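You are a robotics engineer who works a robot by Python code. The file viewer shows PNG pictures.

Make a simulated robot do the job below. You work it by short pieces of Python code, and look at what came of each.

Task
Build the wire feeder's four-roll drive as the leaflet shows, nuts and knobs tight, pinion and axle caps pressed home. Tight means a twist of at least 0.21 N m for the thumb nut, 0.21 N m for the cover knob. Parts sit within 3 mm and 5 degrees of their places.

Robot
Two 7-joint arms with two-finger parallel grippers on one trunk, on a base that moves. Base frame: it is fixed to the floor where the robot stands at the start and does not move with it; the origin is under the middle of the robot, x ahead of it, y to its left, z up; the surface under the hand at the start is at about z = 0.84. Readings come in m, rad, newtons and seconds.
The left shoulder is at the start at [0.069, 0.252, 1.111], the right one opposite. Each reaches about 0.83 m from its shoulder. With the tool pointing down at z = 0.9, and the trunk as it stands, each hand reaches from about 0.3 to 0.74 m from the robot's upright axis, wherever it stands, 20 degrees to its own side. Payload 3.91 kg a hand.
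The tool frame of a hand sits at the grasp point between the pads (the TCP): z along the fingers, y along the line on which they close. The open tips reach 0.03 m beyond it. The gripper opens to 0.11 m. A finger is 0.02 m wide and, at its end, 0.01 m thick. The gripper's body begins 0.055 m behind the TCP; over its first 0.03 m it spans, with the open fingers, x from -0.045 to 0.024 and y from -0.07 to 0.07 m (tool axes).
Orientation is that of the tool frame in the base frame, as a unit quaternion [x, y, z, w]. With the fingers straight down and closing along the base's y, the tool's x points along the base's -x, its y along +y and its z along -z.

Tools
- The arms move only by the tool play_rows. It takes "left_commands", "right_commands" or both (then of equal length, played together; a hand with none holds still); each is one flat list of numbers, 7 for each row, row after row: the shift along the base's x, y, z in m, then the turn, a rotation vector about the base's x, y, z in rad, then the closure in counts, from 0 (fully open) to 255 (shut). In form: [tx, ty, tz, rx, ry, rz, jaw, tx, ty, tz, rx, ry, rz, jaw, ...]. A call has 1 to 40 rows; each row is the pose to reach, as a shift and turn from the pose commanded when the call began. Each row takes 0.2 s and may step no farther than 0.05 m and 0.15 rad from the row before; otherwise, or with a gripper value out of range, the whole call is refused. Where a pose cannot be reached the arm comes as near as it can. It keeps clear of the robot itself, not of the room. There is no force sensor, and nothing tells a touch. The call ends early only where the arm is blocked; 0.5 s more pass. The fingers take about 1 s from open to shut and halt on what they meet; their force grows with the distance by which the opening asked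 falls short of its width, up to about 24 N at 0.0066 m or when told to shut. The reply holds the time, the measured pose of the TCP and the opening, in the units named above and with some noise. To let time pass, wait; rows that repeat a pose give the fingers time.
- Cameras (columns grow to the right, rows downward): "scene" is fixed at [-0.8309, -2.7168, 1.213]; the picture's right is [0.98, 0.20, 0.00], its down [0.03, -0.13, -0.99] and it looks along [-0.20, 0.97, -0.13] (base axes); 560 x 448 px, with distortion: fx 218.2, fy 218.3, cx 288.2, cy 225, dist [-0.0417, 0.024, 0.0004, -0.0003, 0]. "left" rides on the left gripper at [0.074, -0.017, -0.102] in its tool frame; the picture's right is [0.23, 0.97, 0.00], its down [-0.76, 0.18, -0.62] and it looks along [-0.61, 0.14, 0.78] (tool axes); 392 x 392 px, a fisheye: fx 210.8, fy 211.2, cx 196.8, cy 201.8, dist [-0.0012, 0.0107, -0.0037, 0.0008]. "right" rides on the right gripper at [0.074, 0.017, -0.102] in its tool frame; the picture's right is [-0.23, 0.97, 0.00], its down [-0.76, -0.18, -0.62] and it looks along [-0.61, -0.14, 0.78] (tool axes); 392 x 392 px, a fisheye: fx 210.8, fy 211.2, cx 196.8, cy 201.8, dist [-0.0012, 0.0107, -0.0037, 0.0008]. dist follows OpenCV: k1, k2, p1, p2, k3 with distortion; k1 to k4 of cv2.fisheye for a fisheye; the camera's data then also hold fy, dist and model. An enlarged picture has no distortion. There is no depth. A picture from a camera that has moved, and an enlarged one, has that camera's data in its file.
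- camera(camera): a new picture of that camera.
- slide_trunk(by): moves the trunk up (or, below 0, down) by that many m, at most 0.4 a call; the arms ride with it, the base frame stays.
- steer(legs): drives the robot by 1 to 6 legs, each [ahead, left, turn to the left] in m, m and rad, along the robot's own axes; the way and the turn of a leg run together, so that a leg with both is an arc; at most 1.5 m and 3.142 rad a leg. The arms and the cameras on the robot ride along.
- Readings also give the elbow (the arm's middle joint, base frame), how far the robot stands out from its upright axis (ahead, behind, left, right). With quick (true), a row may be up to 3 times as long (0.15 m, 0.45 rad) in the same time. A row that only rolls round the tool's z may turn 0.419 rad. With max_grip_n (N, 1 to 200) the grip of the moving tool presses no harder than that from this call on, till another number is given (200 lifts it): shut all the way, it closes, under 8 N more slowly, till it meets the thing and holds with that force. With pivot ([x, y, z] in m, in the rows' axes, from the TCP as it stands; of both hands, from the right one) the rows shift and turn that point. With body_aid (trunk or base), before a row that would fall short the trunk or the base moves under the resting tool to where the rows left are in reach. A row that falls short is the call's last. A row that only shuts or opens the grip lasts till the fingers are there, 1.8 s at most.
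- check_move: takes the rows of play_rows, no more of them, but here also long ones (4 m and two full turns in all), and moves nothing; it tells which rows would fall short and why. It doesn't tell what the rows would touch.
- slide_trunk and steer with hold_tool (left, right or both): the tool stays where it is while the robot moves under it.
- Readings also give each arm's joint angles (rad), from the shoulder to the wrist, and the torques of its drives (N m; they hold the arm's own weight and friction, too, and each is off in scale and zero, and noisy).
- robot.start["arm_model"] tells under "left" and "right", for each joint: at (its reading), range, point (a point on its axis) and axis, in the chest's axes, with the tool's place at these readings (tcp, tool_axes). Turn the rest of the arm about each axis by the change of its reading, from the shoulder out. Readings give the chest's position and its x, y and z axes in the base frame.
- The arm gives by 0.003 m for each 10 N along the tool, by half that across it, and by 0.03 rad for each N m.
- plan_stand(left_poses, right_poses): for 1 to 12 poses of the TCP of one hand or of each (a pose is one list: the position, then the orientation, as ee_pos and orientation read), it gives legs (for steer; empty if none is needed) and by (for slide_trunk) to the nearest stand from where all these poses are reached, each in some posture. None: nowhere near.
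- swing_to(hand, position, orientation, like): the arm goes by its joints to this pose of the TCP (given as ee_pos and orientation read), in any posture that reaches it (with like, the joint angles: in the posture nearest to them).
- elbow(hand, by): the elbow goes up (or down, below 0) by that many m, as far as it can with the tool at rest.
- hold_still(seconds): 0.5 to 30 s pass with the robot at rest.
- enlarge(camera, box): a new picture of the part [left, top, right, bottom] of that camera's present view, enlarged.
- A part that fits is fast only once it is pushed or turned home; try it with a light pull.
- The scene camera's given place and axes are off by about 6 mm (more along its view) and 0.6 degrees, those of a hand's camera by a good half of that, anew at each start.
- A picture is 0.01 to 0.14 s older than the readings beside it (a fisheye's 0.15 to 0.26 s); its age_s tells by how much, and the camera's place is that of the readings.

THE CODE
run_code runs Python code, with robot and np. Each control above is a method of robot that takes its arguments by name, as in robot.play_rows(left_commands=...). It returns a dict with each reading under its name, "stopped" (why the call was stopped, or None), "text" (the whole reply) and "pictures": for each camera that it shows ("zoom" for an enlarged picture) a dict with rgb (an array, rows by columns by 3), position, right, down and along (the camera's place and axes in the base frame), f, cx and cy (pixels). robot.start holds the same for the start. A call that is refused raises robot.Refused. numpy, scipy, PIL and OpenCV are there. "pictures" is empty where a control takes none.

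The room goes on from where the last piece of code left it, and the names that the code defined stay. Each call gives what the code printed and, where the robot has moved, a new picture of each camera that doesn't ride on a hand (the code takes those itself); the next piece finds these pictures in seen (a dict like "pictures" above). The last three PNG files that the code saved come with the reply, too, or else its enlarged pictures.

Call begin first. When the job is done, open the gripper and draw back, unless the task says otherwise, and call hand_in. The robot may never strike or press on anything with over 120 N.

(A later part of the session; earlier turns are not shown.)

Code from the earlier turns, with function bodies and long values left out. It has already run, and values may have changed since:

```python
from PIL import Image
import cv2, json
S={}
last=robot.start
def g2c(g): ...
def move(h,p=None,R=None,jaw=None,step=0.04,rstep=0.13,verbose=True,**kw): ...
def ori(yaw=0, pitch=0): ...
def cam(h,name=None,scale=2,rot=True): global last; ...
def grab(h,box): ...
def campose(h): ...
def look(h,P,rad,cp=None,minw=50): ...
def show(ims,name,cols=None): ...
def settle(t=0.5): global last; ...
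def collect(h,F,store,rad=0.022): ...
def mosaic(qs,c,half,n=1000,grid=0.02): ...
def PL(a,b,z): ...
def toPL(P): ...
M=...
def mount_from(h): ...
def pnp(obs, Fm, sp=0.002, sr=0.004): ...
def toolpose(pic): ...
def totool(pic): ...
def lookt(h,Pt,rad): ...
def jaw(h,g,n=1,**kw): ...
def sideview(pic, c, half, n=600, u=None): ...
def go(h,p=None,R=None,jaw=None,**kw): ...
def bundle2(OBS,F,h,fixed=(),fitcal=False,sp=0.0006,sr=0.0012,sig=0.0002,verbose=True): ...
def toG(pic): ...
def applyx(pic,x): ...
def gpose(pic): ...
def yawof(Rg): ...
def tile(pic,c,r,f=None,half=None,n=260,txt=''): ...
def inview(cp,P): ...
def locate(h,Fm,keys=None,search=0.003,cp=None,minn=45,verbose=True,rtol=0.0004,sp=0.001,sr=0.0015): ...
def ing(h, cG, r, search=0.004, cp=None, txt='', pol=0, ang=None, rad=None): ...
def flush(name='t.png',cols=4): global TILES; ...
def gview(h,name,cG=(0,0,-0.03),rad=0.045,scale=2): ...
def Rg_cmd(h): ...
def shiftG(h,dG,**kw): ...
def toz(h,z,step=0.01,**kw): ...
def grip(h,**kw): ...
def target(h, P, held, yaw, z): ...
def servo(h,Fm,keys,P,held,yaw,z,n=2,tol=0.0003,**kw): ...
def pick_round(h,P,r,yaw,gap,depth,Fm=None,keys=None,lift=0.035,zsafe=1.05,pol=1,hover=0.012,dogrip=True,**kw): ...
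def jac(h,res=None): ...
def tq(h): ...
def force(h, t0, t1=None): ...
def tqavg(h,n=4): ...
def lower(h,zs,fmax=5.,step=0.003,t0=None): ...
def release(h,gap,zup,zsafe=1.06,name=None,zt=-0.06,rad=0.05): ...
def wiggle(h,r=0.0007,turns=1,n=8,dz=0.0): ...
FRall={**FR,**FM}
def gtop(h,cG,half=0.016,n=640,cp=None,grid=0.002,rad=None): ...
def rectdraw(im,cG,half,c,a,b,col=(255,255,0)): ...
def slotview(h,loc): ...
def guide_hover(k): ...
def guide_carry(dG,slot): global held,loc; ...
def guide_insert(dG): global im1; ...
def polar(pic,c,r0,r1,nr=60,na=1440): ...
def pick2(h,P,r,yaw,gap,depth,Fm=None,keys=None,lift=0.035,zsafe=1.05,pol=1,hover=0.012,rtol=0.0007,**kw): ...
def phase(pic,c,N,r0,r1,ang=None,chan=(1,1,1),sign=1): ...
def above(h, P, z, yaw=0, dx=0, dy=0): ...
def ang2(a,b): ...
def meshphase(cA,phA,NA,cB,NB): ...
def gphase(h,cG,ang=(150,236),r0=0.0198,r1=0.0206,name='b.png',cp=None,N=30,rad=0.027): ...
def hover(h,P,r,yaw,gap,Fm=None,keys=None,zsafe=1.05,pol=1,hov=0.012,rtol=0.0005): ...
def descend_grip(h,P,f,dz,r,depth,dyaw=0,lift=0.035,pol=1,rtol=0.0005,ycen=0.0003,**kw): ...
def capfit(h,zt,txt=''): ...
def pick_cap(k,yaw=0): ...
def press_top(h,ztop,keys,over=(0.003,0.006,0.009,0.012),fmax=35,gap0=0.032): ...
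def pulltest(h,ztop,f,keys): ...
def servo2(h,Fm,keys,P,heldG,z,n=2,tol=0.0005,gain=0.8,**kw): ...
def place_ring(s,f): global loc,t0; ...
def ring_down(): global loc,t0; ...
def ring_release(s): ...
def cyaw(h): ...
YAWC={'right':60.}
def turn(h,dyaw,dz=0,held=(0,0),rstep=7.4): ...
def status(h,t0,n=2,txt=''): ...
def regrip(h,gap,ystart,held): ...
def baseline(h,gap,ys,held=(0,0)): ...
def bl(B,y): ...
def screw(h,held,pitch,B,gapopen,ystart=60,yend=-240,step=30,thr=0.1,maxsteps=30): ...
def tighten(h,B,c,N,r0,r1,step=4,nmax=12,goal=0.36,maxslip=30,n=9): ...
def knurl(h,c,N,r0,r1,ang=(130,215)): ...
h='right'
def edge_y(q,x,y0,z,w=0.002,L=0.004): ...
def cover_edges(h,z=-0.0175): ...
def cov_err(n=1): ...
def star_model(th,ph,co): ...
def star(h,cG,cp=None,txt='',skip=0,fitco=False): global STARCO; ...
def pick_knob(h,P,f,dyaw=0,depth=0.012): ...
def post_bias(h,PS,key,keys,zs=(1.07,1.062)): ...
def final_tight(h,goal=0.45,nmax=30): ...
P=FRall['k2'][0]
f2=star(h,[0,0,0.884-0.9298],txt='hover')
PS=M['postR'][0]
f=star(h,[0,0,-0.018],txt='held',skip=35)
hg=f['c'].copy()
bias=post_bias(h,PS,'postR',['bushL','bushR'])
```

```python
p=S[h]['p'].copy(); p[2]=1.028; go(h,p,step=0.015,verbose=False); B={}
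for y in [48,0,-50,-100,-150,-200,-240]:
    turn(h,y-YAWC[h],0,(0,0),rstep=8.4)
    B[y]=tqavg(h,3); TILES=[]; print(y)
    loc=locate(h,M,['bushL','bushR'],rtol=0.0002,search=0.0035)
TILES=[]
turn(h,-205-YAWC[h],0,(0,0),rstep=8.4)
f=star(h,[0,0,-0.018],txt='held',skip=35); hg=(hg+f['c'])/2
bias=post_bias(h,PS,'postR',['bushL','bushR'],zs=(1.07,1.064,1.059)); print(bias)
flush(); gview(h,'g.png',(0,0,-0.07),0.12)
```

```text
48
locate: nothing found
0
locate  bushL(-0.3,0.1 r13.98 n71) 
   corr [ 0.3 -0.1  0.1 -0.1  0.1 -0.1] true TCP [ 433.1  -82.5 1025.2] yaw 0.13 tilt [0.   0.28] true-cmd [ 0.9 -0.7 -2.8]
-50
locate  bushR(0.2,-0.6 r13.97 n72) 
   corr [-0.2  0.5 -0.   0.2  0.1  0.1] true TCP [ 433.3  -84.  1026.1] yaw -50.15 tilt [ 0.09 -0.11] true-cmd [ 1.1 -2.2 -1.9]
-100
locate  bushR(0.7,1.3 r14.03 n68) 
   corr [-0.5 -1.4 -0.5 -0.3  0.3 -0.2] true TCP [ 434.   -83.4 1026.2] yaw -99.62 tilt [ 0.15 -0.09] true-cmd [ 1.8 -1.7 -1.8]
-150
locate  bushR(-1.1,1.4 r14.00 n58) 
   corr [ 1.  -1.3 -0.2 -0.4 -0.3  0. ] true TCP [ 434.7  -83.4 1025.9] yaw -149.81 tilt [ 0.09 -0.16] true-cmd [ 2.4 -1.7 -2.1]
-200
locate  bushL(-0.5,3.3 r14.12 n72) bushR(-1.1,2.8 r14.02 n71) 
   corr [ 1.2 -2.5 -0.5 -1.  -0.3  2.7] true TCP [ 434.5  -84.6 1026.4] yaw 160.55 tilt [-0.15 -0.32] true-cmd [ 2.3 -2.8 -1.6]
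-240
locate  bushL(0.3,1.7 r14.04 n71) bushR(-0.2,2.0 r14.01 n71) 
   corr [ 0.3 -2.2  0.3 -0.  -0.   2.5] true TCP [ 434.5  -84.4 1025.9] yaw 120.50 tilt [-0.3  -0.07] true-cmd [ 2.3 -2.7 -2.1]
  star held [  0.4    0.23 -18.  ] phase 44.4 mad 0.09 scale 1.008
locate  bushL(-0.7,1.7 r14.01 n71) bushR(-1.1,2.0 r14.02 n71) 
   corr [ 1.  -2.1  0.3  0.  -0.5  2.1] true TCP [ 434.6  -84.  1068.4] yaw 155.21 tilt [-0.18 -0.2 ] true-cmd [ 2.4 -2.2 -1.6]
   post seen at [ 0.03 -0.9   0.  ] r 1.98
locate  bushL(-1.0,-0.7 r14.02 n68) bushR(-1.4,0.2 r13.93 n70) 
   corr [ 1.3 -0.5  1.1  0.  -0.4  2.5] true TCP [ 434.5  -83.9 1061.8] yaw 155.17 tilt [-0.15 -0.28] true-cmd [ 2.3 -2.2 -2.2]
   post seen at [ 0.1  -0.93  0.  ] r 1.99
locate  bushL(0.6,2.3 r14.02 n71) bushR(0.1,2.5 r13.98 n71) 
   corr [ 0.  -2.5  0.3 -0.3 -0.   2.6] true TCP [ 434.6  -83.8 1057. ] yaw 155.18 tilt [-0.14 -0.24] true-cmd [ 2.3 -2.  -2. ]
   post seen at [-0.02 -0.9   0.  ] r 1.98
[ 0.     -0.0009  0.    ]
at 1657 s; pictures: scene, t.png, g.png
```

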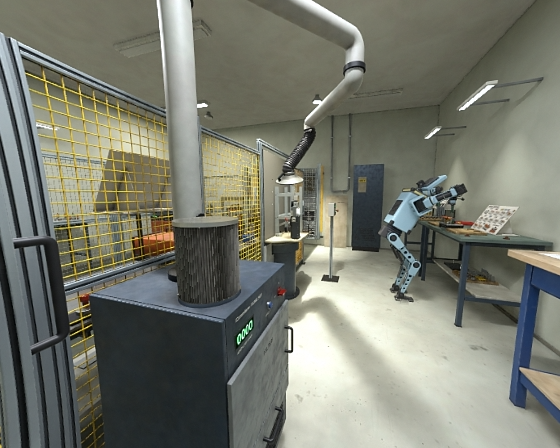

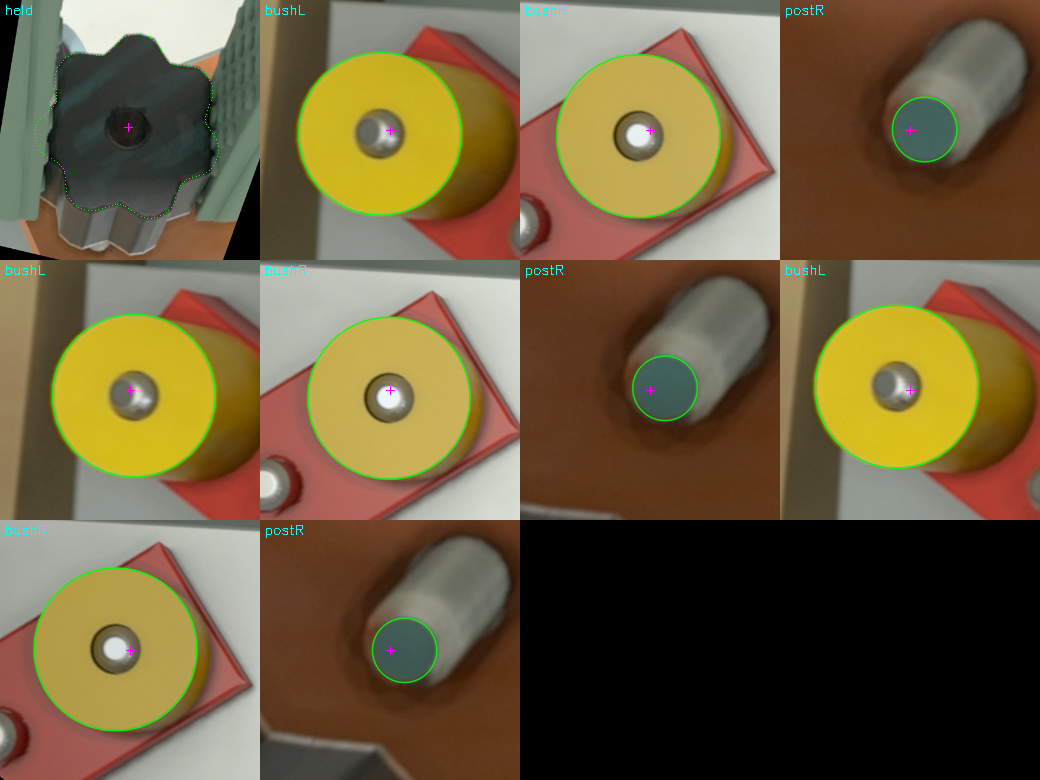

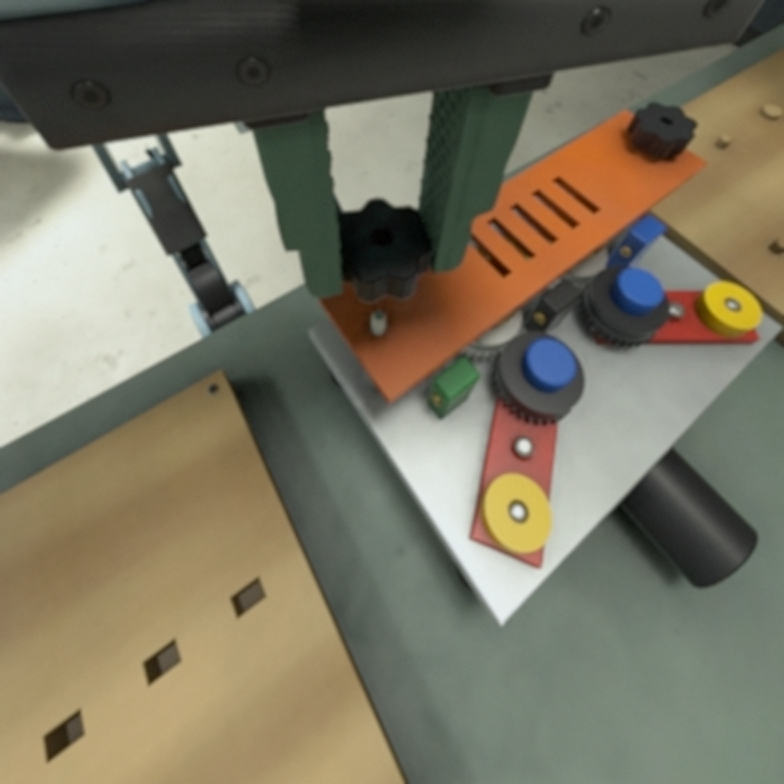

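```python
toz(h,1.032,0.015,verbose=False)
loc=servo2(h,M,['bushL','bushR'],PS+bias,hg,1.0205,n=4,tol=0.0004,rtol=0.00025); TILES=[]
if np.hypot(*loc['need'][:2])<0.0007:
    dzc=S[h]['p'][2]-loc['p'][2]; print('cmd-true z',dzc)
    t0=tqavg(h,3)
    lower(h,np.array([1.018,1.016,1.014,1.012,1.010,1.008,1.0065,1.0053,1.0043,1.0033])+dzc,fmax=3.,t0=t0)
    f=star(h,[0,0,-0.018],txt='held',skip=35)
    loc=locate(h,M,['bushL','bushR'],rtol=0.00025)
flush(); gview(h,'g.png',(0,0,-0.03),0.045)
```

```text
locate  bushL(0.2,0.6 r14.03 n70) bushR(-0.0,1.1 r13.99 n71) 
   corr [ 0.  -1.3  0.4  0.3 -0.1  1.2] true TCP [ 435.1  -84.3 1030.8] yaw 155.16 tilt [-0.08 -0.2 ] true-cmd [ 2.9 -2.6 -1.2]
   need mm [ -1.98   1.96 -10.33]
locate  bushL(-0.4,1.7 r14.07 n70) bushR(-0.6,1.2 r14.06 n71) 
   corr [ 0.7 -1.  -0.6 -0.5 -0.2  0.9] true TCP [ 432.8  -82.  1022.1] yaw 155.19 tilt [-0.12 -0.2 ] true-cmd [ 2.2 -1.7 -1.7]
   need mm [ 0.26 -0.41 -1.59]
locate  bushL(1.2,0.3 r14.08 n71) bushR(0.6,0.5 r13.98 n71) 
   corr [-0.4 -0.6  0.2 -0.3  0.   3.4] true TCP [ 433.   -82.9 1020.9] yaw 155.14 tilt [-0.14 -0.24] true-cmd [ 2.1 -2.4 -1.6]
   need mm [ 0.13  0.57 -0.41]
locate  bushL(0.5,-1.7 r13.91 n72) bushR(0.1,-0.2 r13.87 n71) 
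   corr [-0.2 -0.5  1.7  0.5 -0.   2.2] true TCP [ 432.7  -81.9 1021. ] yaw 155.17 tilt [-0.16 -0.18] true-cmd [ 1.7 -1.8 -1.2]
   need mm [ 0.4  -0.5  -0.46]
locate  bushL(-0.2,-0.8 r13.95 n72) bushR(-0.7,0.5 r13.90 n71) 
   corr [ 0.6 -1.   1.4  0.2 -0.4  3.2] true TCP [ 433.2  -83.1 1019.5] yaw 155.18 tilt [-0.09 -0.31] true-cmd [ 1.9 -2.6 -2.3]
   need mm [-0.08  0.7   1.03]
at 1664 s; pictures: scene, g.png
```

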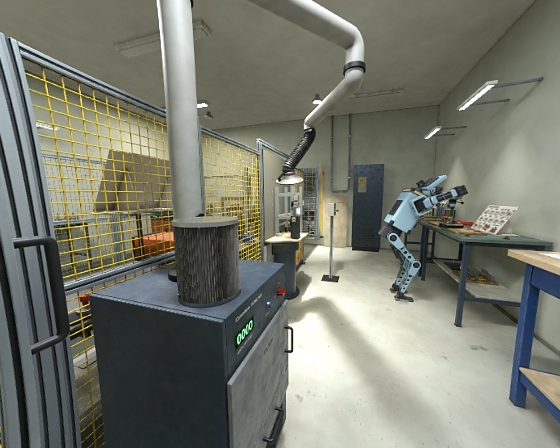

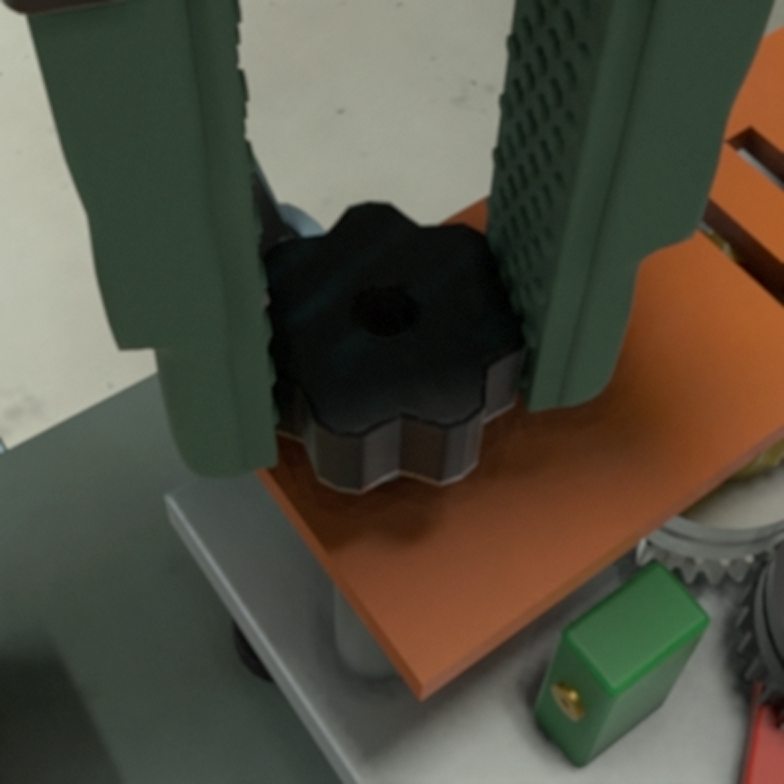

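```python
p=S[h]['p']+[0,0.00025,0]; dzc=0.0017; p[2]=1.0185+dzc; move(h,p,verbose=False)
t0=tqavg(h,3)
lower(h,np.array([1.016,1.014,1.012,1.010,1.008,1.0065,1.0053,1.0043,1.0033])+dzc,fmax=3.,t0=t0)
f=star(h,[0,0,-0.018],txt='held',skip=35)
loc=locate(h,M,['bushL','bushR'],rtol=0.00025)
flush(); gview(h,'g.png',(0,0,-0.03),0.045)
```

```text
z 1017.7  err [ 0.7 -1.2 -1.6] F [ 0.1 -1.   0.8] gap 0.0277
  z 1015.7  err [ 1.7 -1.4 -2.6] F [ 0.1 -0.8  0.3] gap 0.0277
  z 1013.7  err [ 0.4 -0.6 -2.2] F [ 0.4 -0.8  0.1] gap 0.0277
  z 1011.7  err [ 0.8 -0.4 -1.3] F [ 0.2 -1.   0.5] gap 0.0277
  z 1009.7  err [ 1.4 -1.6 -0.9] F [ 0.3 -1.   0.4] gap 0.0277
  z 1008.2  err [ 0.5 -1.4 -1.6] F [ 0.7 -0.6  0.4] gap 0.0277
  z 1007.0  err [ 1.3 -0.5 -1.2] F [-0.  -1.1 -0.7] gap 0.0277
  z 1006.0  err [ 1.3 -0.5 -0.2] F [ 0.4 -0.8  2.9] gap 0.0277
  z 1005.0  err [ 1.3 -0.5  0.8] F [ 0.1 -1.4  5.5] gap 0.0277
  contact
  star held [  0.29   0.26 -18.  ] phase 44.5 mad 0.10 scale 1.007
locate  bushL(-0.1,0.5 r14.08 n71) bushR(-0.5,0.4 r14.00 n72) 
   corr [ 0.6 -0.2 -0.1 -0.4 -0.1  1.6] true TCP [ 432.9  -82.2 1005.2] yaw 155.14 tilt [-0.17 -0.18] true-cmd [ 1.6 -2.   0.2]
at 1675 s; pictures: scene, t.png, g.png
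```

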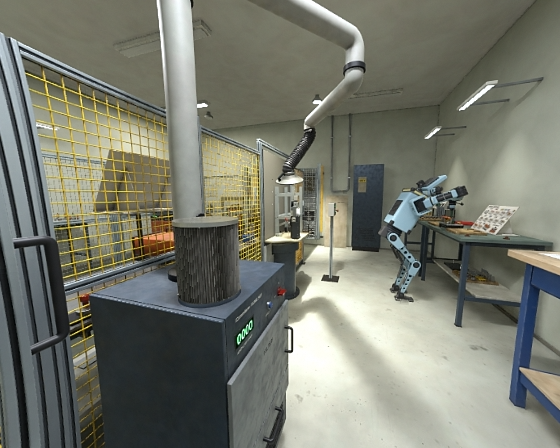

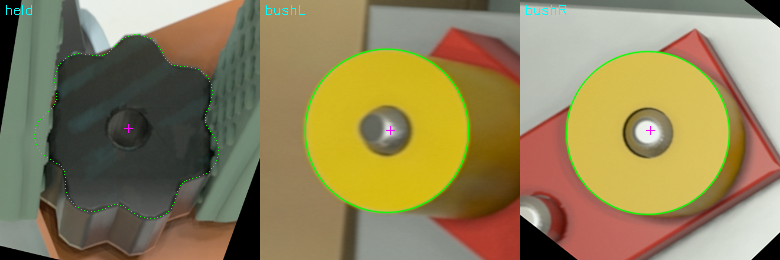

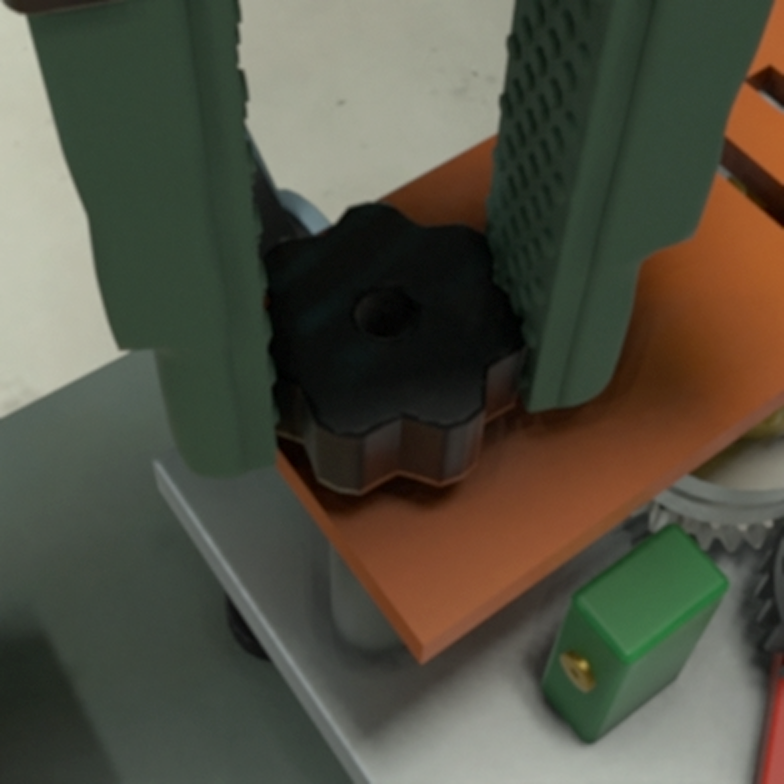

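```python
off=t0-bl(B,-205); off[6]=0; B={k:v+off for k,v in B.items()}
p=S[h]['p'].copy(); p[2]=1.006; move(h,p,verbose=False)
turn(h,-11,0)
r=screw(h,(0,0),0.001,B,0.042,ystart=48,yend=-240,step=24,maxsteps=48,thr=0.125); print(r)
f=star(h,[0,0,-0.018],txt='held',skip=35); loc=locate(h,M,['bushL','bushR'],rtol=0.00025)
flush(); gview(h,'g.png',(0,0,-0.03),0.045)
```

```text
yaw -240 zcmd 1005.9 err [ 1.5 -0.3 -0.2] F [1.2 1.  2.7] tq7 0.064 yawerr -0.10 gap 0.0277
gripped, gap 0.0277
 yaw 24 zcmd 1005.9 err [ 0.1 -1.9 -0.8] F [ 0.4 -0.   0.5] tq7 0.011 yawerr -0.23 gap 0.0277
 yaw 0 zcmd 1005.8 err [ 0.1 -1.9 -0.7] F [ 0.5  0.1 -0.1] tq7 0.018 yawerr 0.11 gap 0.0277
 yaw -24 zcmd 1005.7 err [ 0.1 -1.9 -0.7] F [ 1.4  0.7 -0.1] tq7 0.044 yawerr -0.01 gap 0.0277
 yaw -48 zcmd 1005.7 err [ 0.1 -1.9 -0.8] F [1.1 0.4 0.3] tq7 -0.012 yawerr -0.26 gap 0.0277
 yaw -72 zcmd 1005.6 err [ 0.1 -1.9 -0.7] F [1.6 0.3 0.3] tq7 -0.009 yawerr -0.02 gap 0.0277
 yaw -96 zcmd 1005.5 err [ 1.7 -1.5 -2.8] F [ 1.4 -0.1  0.5] tq7 0.001 yawerr -0.00 gap 0.0277
 yaw -120 zcmd 1005.5 err [ 1.7 -1.5 -2.9] F [ 1.2 -0.2 -0.1] tq7 0.034 yawerr -0.25 gap 0.0277
 yaw -144 zcmd 1005.4 err [ 1.7 -1.5 -2.8] F [ 1.3 -0.3  0.1] tq7 0.014 yawerr 0.11 gap 0.0277
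 yaw -168 zcmd 1005.3 err [ 1.7 -1.5 -2.8] F [ 1.6  0.1 -0.1] tq7 0.031 yawerr -0.18 gap 0.0277
 yaw -192 zcmd 1005.3 err [ 1.7 -1.5 -2.9] F [ 1.3 -0.  -0.1] tq7 -0.032 yawerr 0.07 gap 0.0277
 yaw -216 zcmd 1005.2 err [ 1.7 -1.5 -2.8] F [ 1.2 -0.2 -0.1] tq7 0.011 yawerr -0.36 gap 0.0277
 yaw -240 zcmd 1005.1 err [ 1.7 -1.5 -2.8] F [ 1.8 -0.7  0.2] tq7 -0.002 yawerr -0.16 gap 0.0277
gripped, gap 0.0282
 yaw 24 zcmd 1005.1 err [ 1.6 -2.5 -1.7] F [0.8 0.2 0.4] tq7 0.024 yawerr -0.21 gap 0.0282
 yaw 0 zcmd 1005.0 err [ 1.6 -2.4 -1.7] F [0.9 0.5 0. ] tq7 0.008 yawerr -0.11 gap 0.0282
 yaw -24 zcmd 1004.9 err [ 1.6 -2.3 -1.7] F [1.7 0.8 0.5] tq7 -0.012 yawerr -0.24 gap 0.0282
 yaw -48 zcmd 1004.9 err [ 1.7 -2.2 -1.7] F [ 1.9  0.7 -0.3] tq7 -0.009 yawerr -0.16 gap 0.0282
 yaw -72 zcmd 1004.8 err [ 1.8 -2.2 -1.7] F [1.9 0.4 0.3] tq7 0.024 yawerr -0.02 gap 0.0282
 yaw -96 zcmd 1004.7 err [ 1.9 -2.1 -1.7] F [1.5 0.4 0.3] tq7 -0.046 yawerr -0.16 gap 0.0282
 yaw -120 zcmd 1004.7 err [ 2.  -2.2 -1.7] F [ 1.2 -0.1 -0.2] tq7 0.004 yawerr -0.16 gap 0.0282
 yaw -144 zcmd 1004.6 err [ 2.1 -2.2 -1.7] F [ 1.7 -0.2 -0.1] tq7 0.024 yawerr 0.11 gap 0.0282
 yaw -168 zcmd 1004.5 err [ 1.2 -0.6 -1.7] F [ 1.3  0.1 -0.2] tq7 -0.009 yawerr -0.18 gap 0.0282
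 yaw -192 zcmd 1004.5 err [ 1.2 -0.7 -1.7] F [ 1.6 -0.4 -0.1] tq7 -0.019 yawerr -0.17 gap 0.0282
 yaw -216 zcmd 1004.4 err [ 1.2 -0.8 -1.7] F [ 1.7 -0.5 -0.3] tq7 0.001 yawerr -0.00 gap 0.0282
 yaw -240 zcmd 1004.3 err [ 1.1 -0.9 -1.7] F [ 2.1 -0.6 -0.5] tq7 0.004 yawerr 0.10 gap 0.0282
gripped, gap 0.0272
 yaw 24 zcmd 1004.3 err [ 0.4 -1.6 -2.7] F [ 1.  -0.1  0.2] tq7 0.004 yawerr -0.46 gap 0.0272
 yaw 0 zcmd 1004.2 err [ 0.4 -1.6 -2.6] F [ 1.   0.3 -0.1] tq7 -0.019 yawerr -0.23 gap 0.0272
 yaw -24 zcmd 1004.1 err [ 0.4 -1.6 -2.6] F [ 1.3  0.4 -0.4] tq7 -0.016 yawerr -0.13 gap 0.0272
 yaw -48 zcmd 1004.1 err [ 0.4 -1.7 -2.7] F [ 2.   1.  -0.2] tq7 -0.016 yawerr -0.16 gap 0.0272
 yaw -72 zcmd 1004.0 err [ 0.3 -1.7 -2.6] F [2.1 0.8 0.4] tq7 0.001 yawerr 0.14 gap 0.0272
 yaw -96 zcmd 1003.9 err [ 0.3 -1.7 -2.6] F [2.3 0.6 0.1] tq7 -0.009 yawerr -0.00 gap 0.0272
 yaw -120 zcmd 1003.9 err [ 0.8 -1.4 -3.3] F [ 2.1  0.2 -0.2] tq7 -0.019 yawerr -0.35 gap 0.0272
 yaw -144 zcmd 1003.8 err [ 0.8 -1.4 -3.2] F [ 1.8  0.3 -0. ] tq7 -0.009 yawerr -0.11 gap 0.0272
 yaw -168 zcmd 1003.7 err [ 0.8 -1.4 -3.2] F [ 1.6 -0.2 -0.7] tq7 -0.016 yawerr 0.06 gap 0.0272
 yaw -192 zcmd 1003.7 err [ 0.7 -1.3 -3.3] F [ 1.8 -0.1 -0.6] tq7 -0.022 yawerr -0.06 gap 0.0272
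 yaw -216 zcmd 1003.6 err [ 0.7 -1.2 -3.2] F [ 2.1 -0.5 -0.6] tq7 0.001 yawerr -0.25 gap 0.0272
 yaw -240 zcmd 1003.5 err [ 0.8 -1.2 -3.2] F [ 2.7 -0.9  2. ] tq7 0.044 yawerr -0.26 gap 0.0272
gripped, gap 0.0281
 yaw 24 zcmd 1003.5 err [ 0.9 -1.5 -2. ] F [1.  0.  0.4] tq7 0.008 yawerr -0.23 gap 0.0281
 yaw 0 zcmd 1003.4 err [ 0.9 -1.6 -1.9] F [ 1.4  0.5 -0.2] tq7 -0.002 yawerr 0.00 gap 0.0281
 yaw -24 zcmd 1003.3 err [ 0.9 -1.6 -1.9] F [ 1.7  0.6 -0.2] tq7 -0.002 yawerr -0.24 gap 0.0281
 yaw -48 zcmd 1003.3 err [ 0.9 -1.7 -2. ] F [ 2.2  0.9 -0.1] tq7 -0.006 yawerr -0.16 gap 0.0281
 yaw -72 zcmd 1003.2 err [ 0.8 -1.7 -1.9] F [1.6 0.3 0.4] tq7 -0.042 yawerr -0.34 gap 0.0281
 yaw -96 zcmd 1003.1 err [ 0.8 -1.7 -1.9] F [ 2.2  0.2 -0. ] tq7 0.051 yawerr -0.00 gap 0.0281
 yaw -120 zcmd 1003.1 err [ 0.7 -1.7 -1.9] F [ 2.7  0.1 -0.2] tq7 0.121 yawerr 0.16 gap 0.0281
 yaw -144 zcmd 1003.0 err [ 0.7 -1.7 -1.8] F [ 1.8 -0.3 -0.1] tq7 0.231 yawerr 0.25 gap 0.0281
True
  star held [  2.34  -0.03 -18.  ] phase 23.8 mad 0.08 scale 1.014
locate  bushR(-0.8,1.1 r13.96 n62) 
   corr [ 0.7 -1.   0.1 -0.3 -0.2  0. ] true TCP [432.9 -81.8 999.4] yaw -143.64 tilt [-0.04 -0.16] true-cmd [ 1.6 -1.6 -3.6]
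at 1808 s; pictures: scene, t.png, g.png
```

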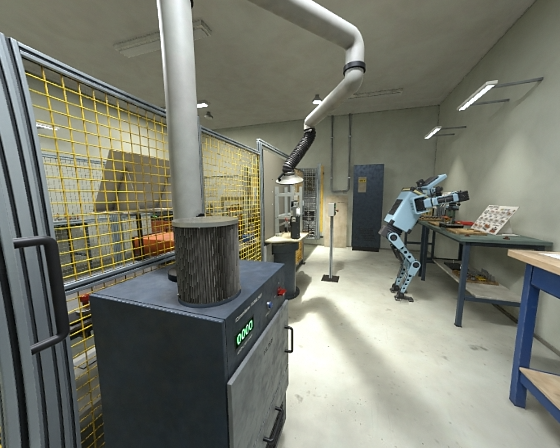

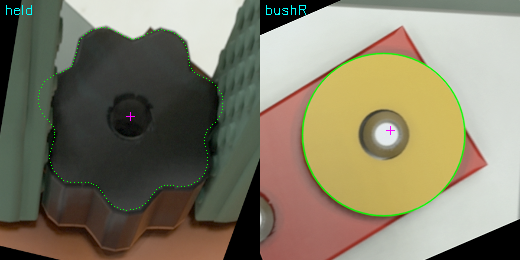

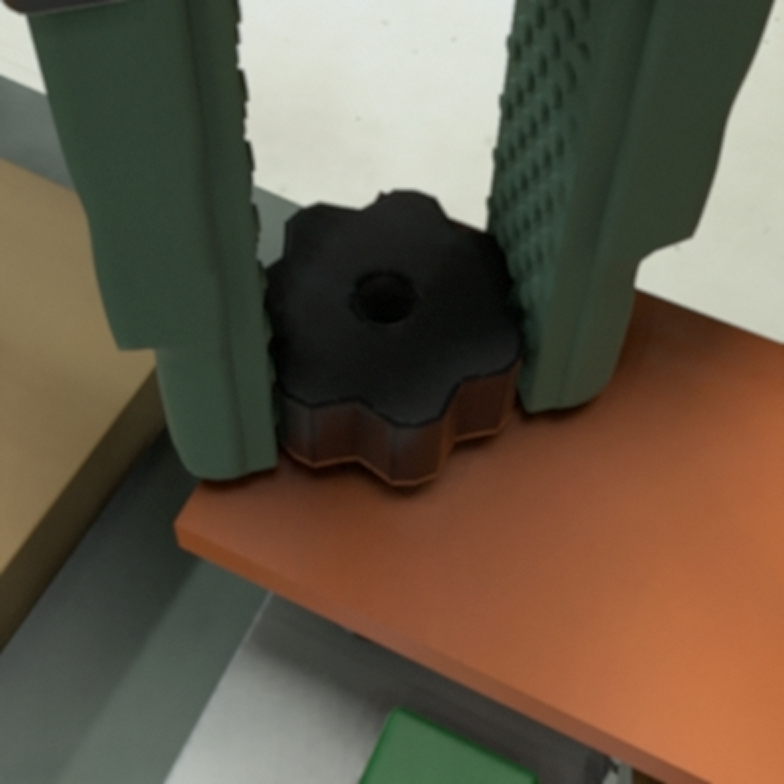

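```python
T=final_tight(h)
f=star(h,[0,0,-0.0152],txt='held',skip=35)
flush(); gview(h,'g.png',(0,0,-0.03),0.045)
```

```text
[0.28 0.25 0.25 0.33 0.36 0.36 0.39 0.4  0.43 0.44 0.47]
[0.0281, 0.0281, 0.0281, 0.0281, 0.0281, 0.0281, 0.0281, 0.0281, 0.0281, 0.0281, 0.0281] {'right': -199}
  star held [  0.27   0.42 -15.2 ] phase 24.2 mad 0.06 scale 1.005
at 1814 s; pictures: scene, t.png, g.png
```

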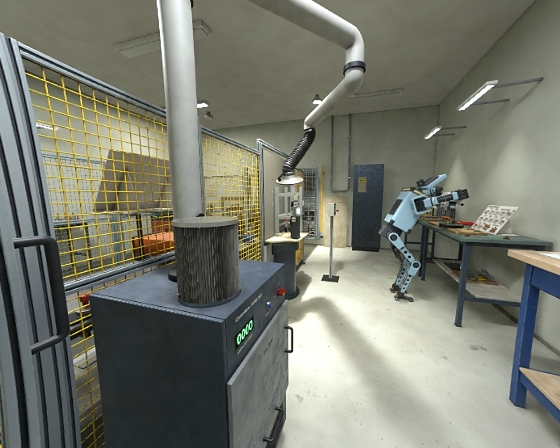

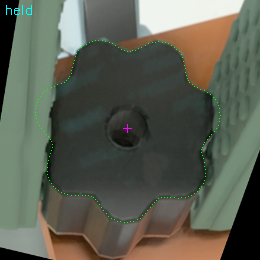

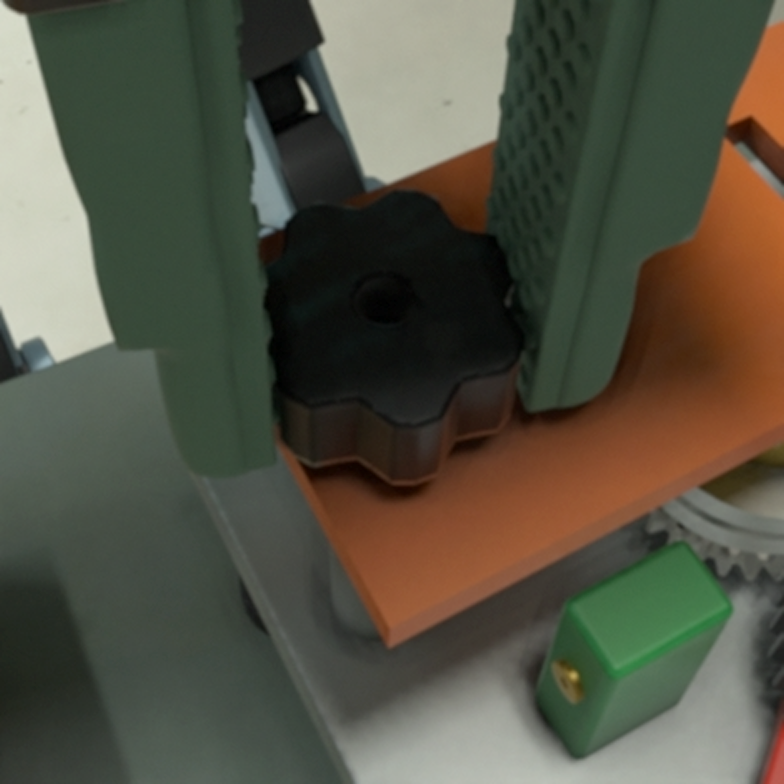

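```python
settle(0.7); jaw(h,0.046,2,verbose=False); toz(h,1.04,0.01,verbose=False); toz(h,1.09,0.03,verbose=False)
turn(h,0-YAWC[h],0,rstep=8.4)
go(h,[0.555,0.0,1.11],ori(0),g2c(0.105),verbose=False); settle(0.7)
cp=campose(h); loc=locate(h,M,['bushL','bushR'],rtol=0.00025,search=0.004,cp=cp); TILES=[]
qs=[applyx(look(h,np.array([x,y,0.93]),0.055,cp),loc['x']) for x in (0.44,0.50) for y in (0.1,0.04,-0.02,-0.08)]
im=mosaic(qs,np.array([0.475,0.012,0.93]),0.145,1100,0.02); Image.fromarray(np.clip(255*(im/255.)**0.8,0,255).astype(np.uint8)).save('a.png')
q=cam(h); im=cv2.resize(np.ascontiguousarray(q['rgb'][::-1,::-1]).astype(np.uint8),None,fx=2.5,fy=2.5,interpolation=cv2.INTER_CUBIC); Image.fromarray(im).save('b.png')
```

```text
locate  bushL(0.6,-0.7 r14.02 n71) bushR(0.0,-0.2 r14.02 n68) 
   corr [-0.4  0.3  0.8  0.1  0.3  3.5] true TCP [ 555.3   -0.6 1106.8] yaw 0.28 tilt [0.13 0.01] true-cmd [ 0.3 -0.6 -3.2]
at 1825 s; pictures: scene, a.png, b.png
```

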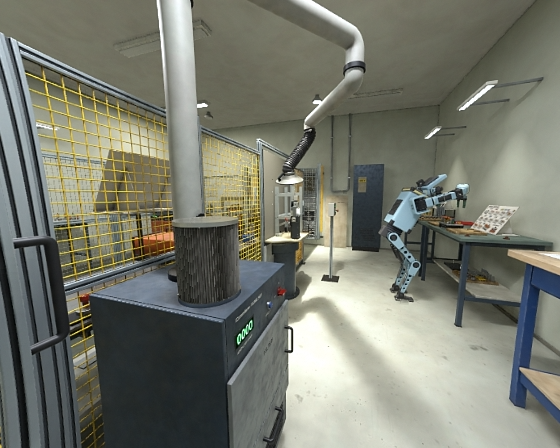

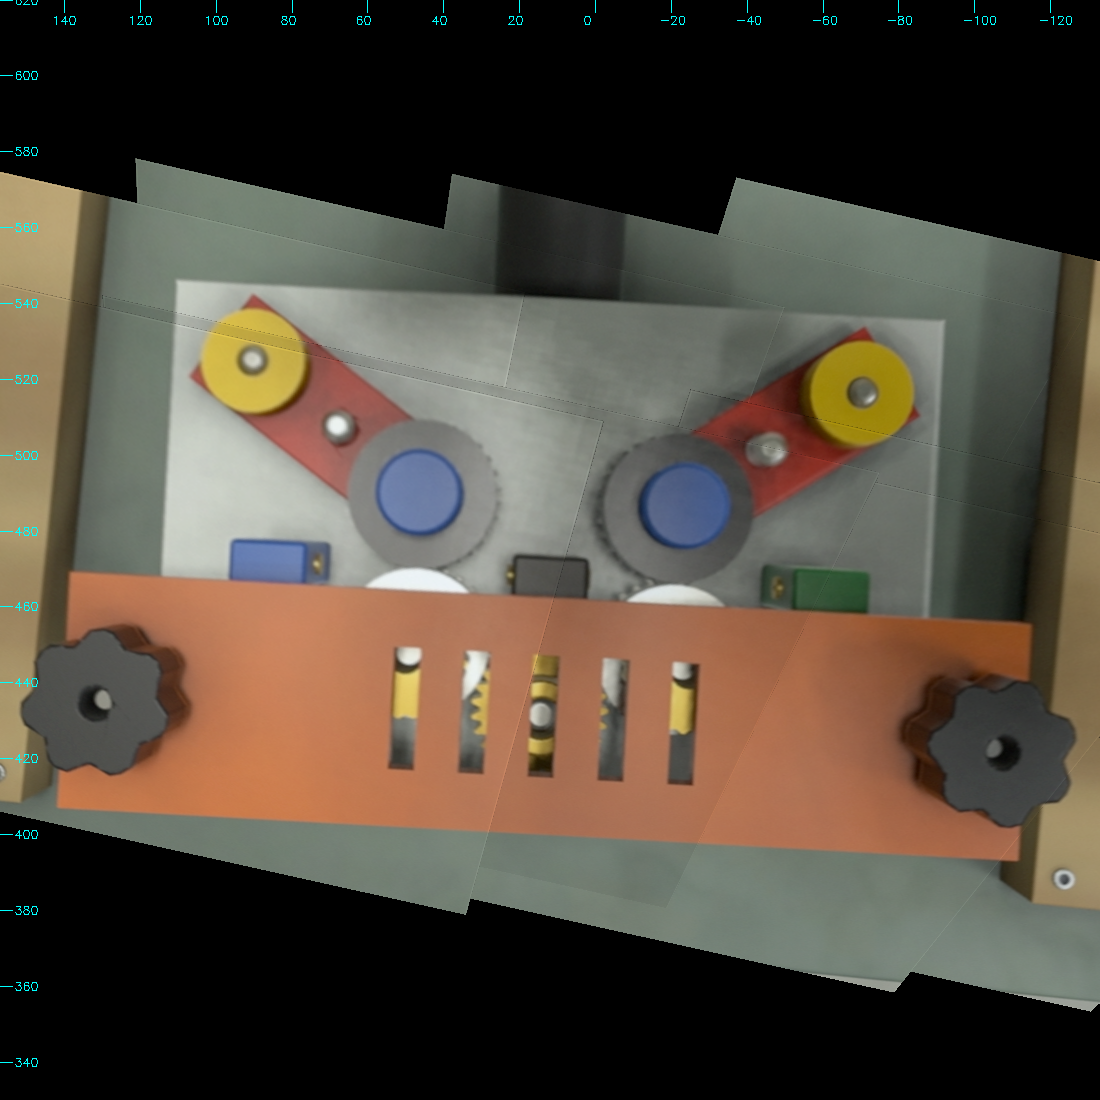

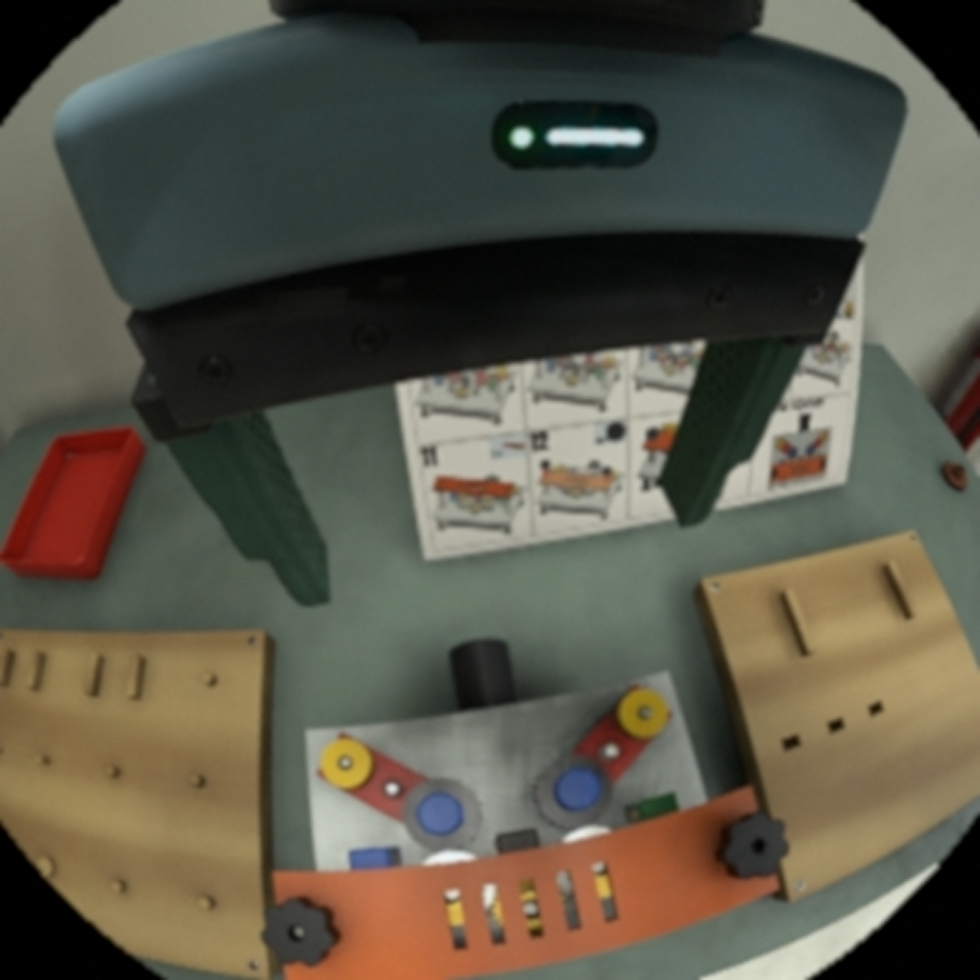

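```python
go(h,[0.56,-0.10,1.11],ori(0),verbose=False); settle(0.7)
q=grab(h,[100,130,230,260]); iml=cv2.resize(np.ascontiguousarray(q['rgb'][::-1,::-1]).astype(np.uint8),None,fx=2.3,fy=2.3,interpolation=cv2.INTER_CUBIC); Image.fromarray(iml).save('b.png')
go(h,[0.40,-0.25,1.08],ori(38),verbose=False); toz(h,1.0,0.03,verbose=False)
go('left',[0.42,0.30,1.10],ori(-80),g2c(0.105),verbose=False); toz('left',1.0,0.03,verbose=False); settle(0.7)
ims=[]
for hh,k in (('left','postL'),('right','postR')):
    cp=campose(hh); c=M[k][0]-[0,0,0.012]; q=look(hh,c,0.04,cp); ims.append(sideview(q,c,0.03,700))
show(ims,'a.png',2)
ims=[]
for hh in ('left','right'):
    q=look(hh,np.array([0.46,0.04 if hh=='left' else -0.02,0.94]),0.1,campose(hh)); ims.append(cv2.resize(np.ascontiguousarray(q['rgb'][::-1,::-1]).astype(np.uint8),None,fx=2,fy=2,interpolation=cv2.INTER_CUBIC))
show(ims,'g.png',2)
```

```text
at 1834 s; pictures: scene, b.png, a.png, g.png
```

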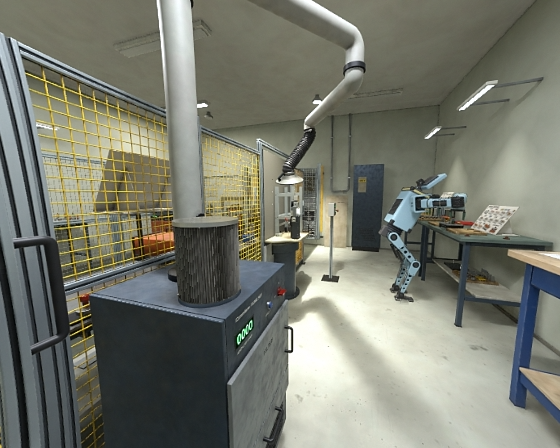

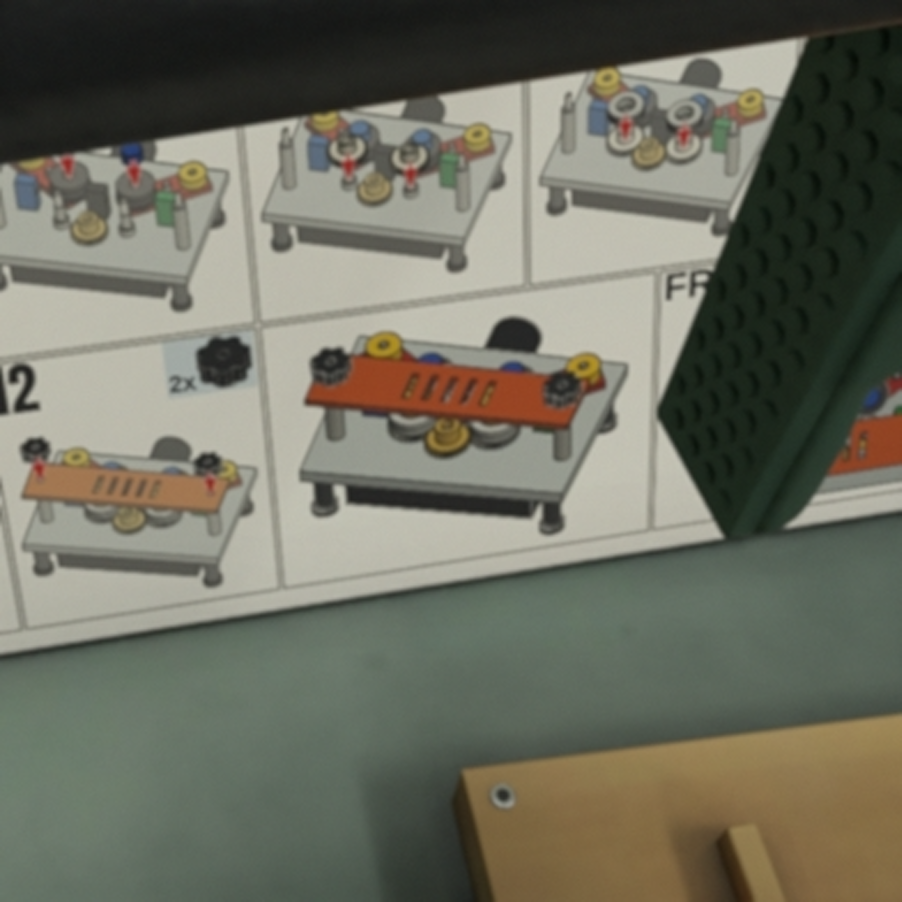

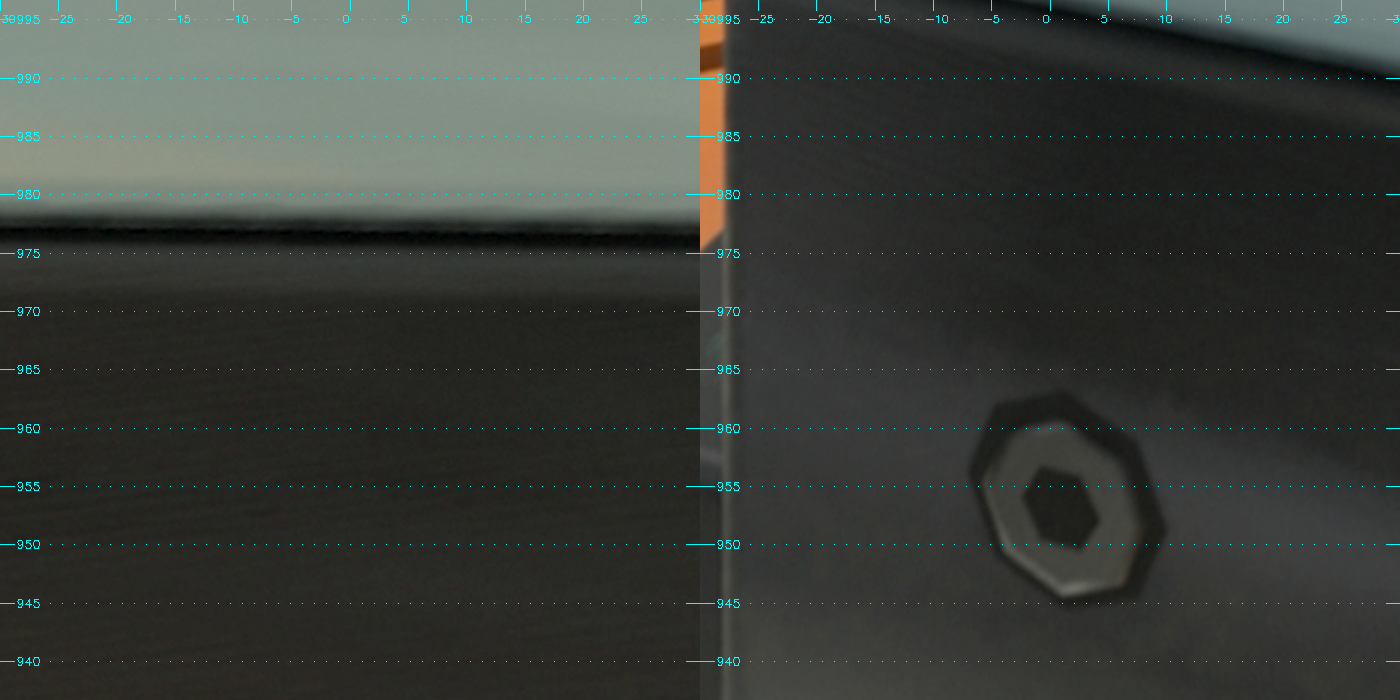

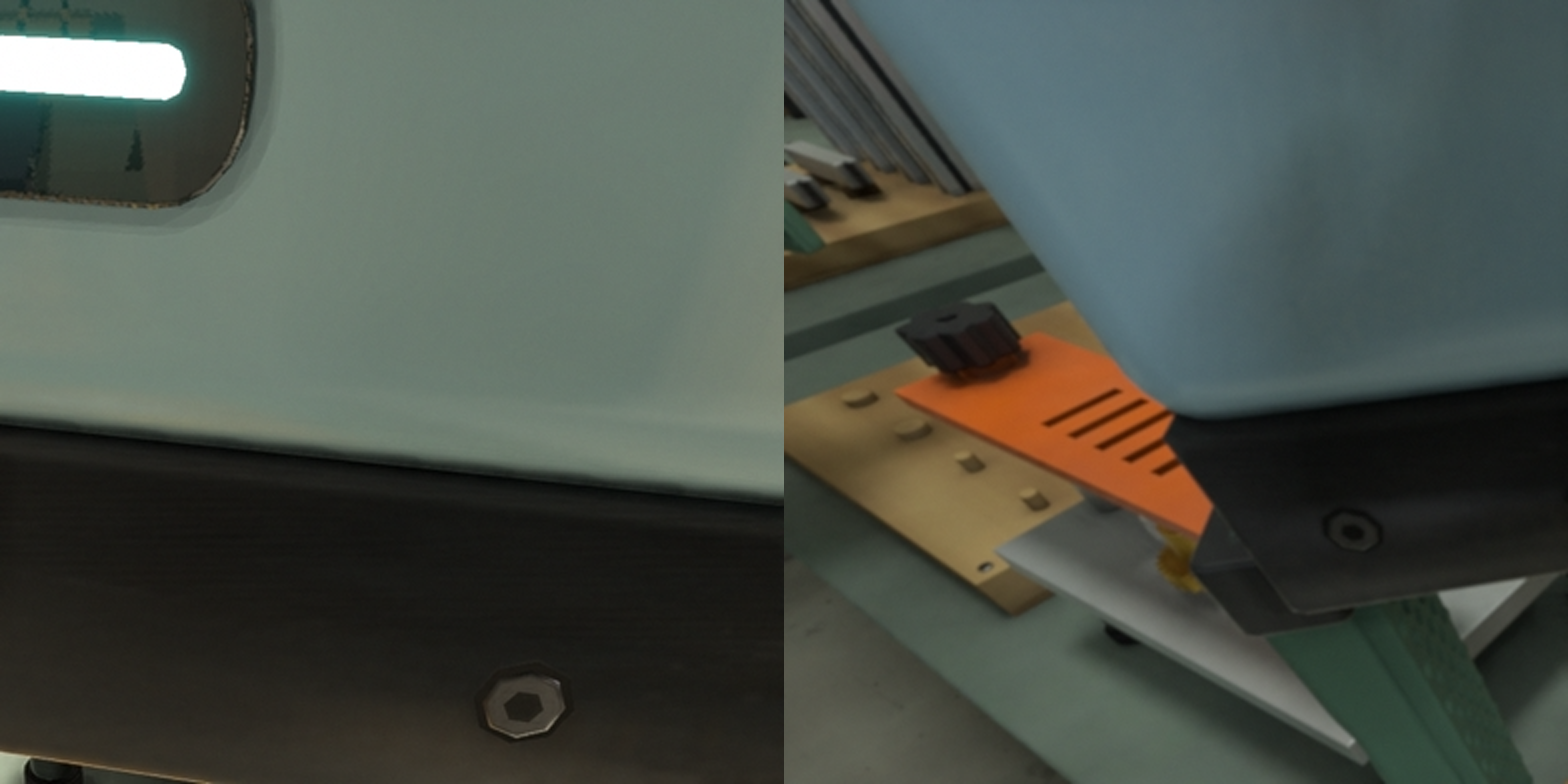

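```python
go('right',[0.45,-0.24,1.0],ori(22),verbose=False)
go('left',[0.46,0.27,1.0],ori(-25),verbose=False); settle(0.7)
ims=[]
for hh,k in (('left','postL'),('right','postR')):
    cp=campose(hh); c=M[k][0]-[0,0,0.012]; q=look(hh,c,0.04,cp); ims.append(sideview(q,c,0.03,700))
show(ims,'a.png',2)
ims=[]
for hh in ('left','right'):
    q=look(hh,np.array([0.46,0.05 if hh=='left' else -0.03,0.94]),0.1,campose(hh)); ims.append(cv2.resize(np.ascontiguousarray(q['rgb'][::-1,::-1]).astype(np.uint8),None,fx=2,fy=2,interpolation=cv2.INTER_CUBIC))
show(ims,'g.png',2)
```

```text
at 1837 s; pictures: scene, a.png, g.png
```

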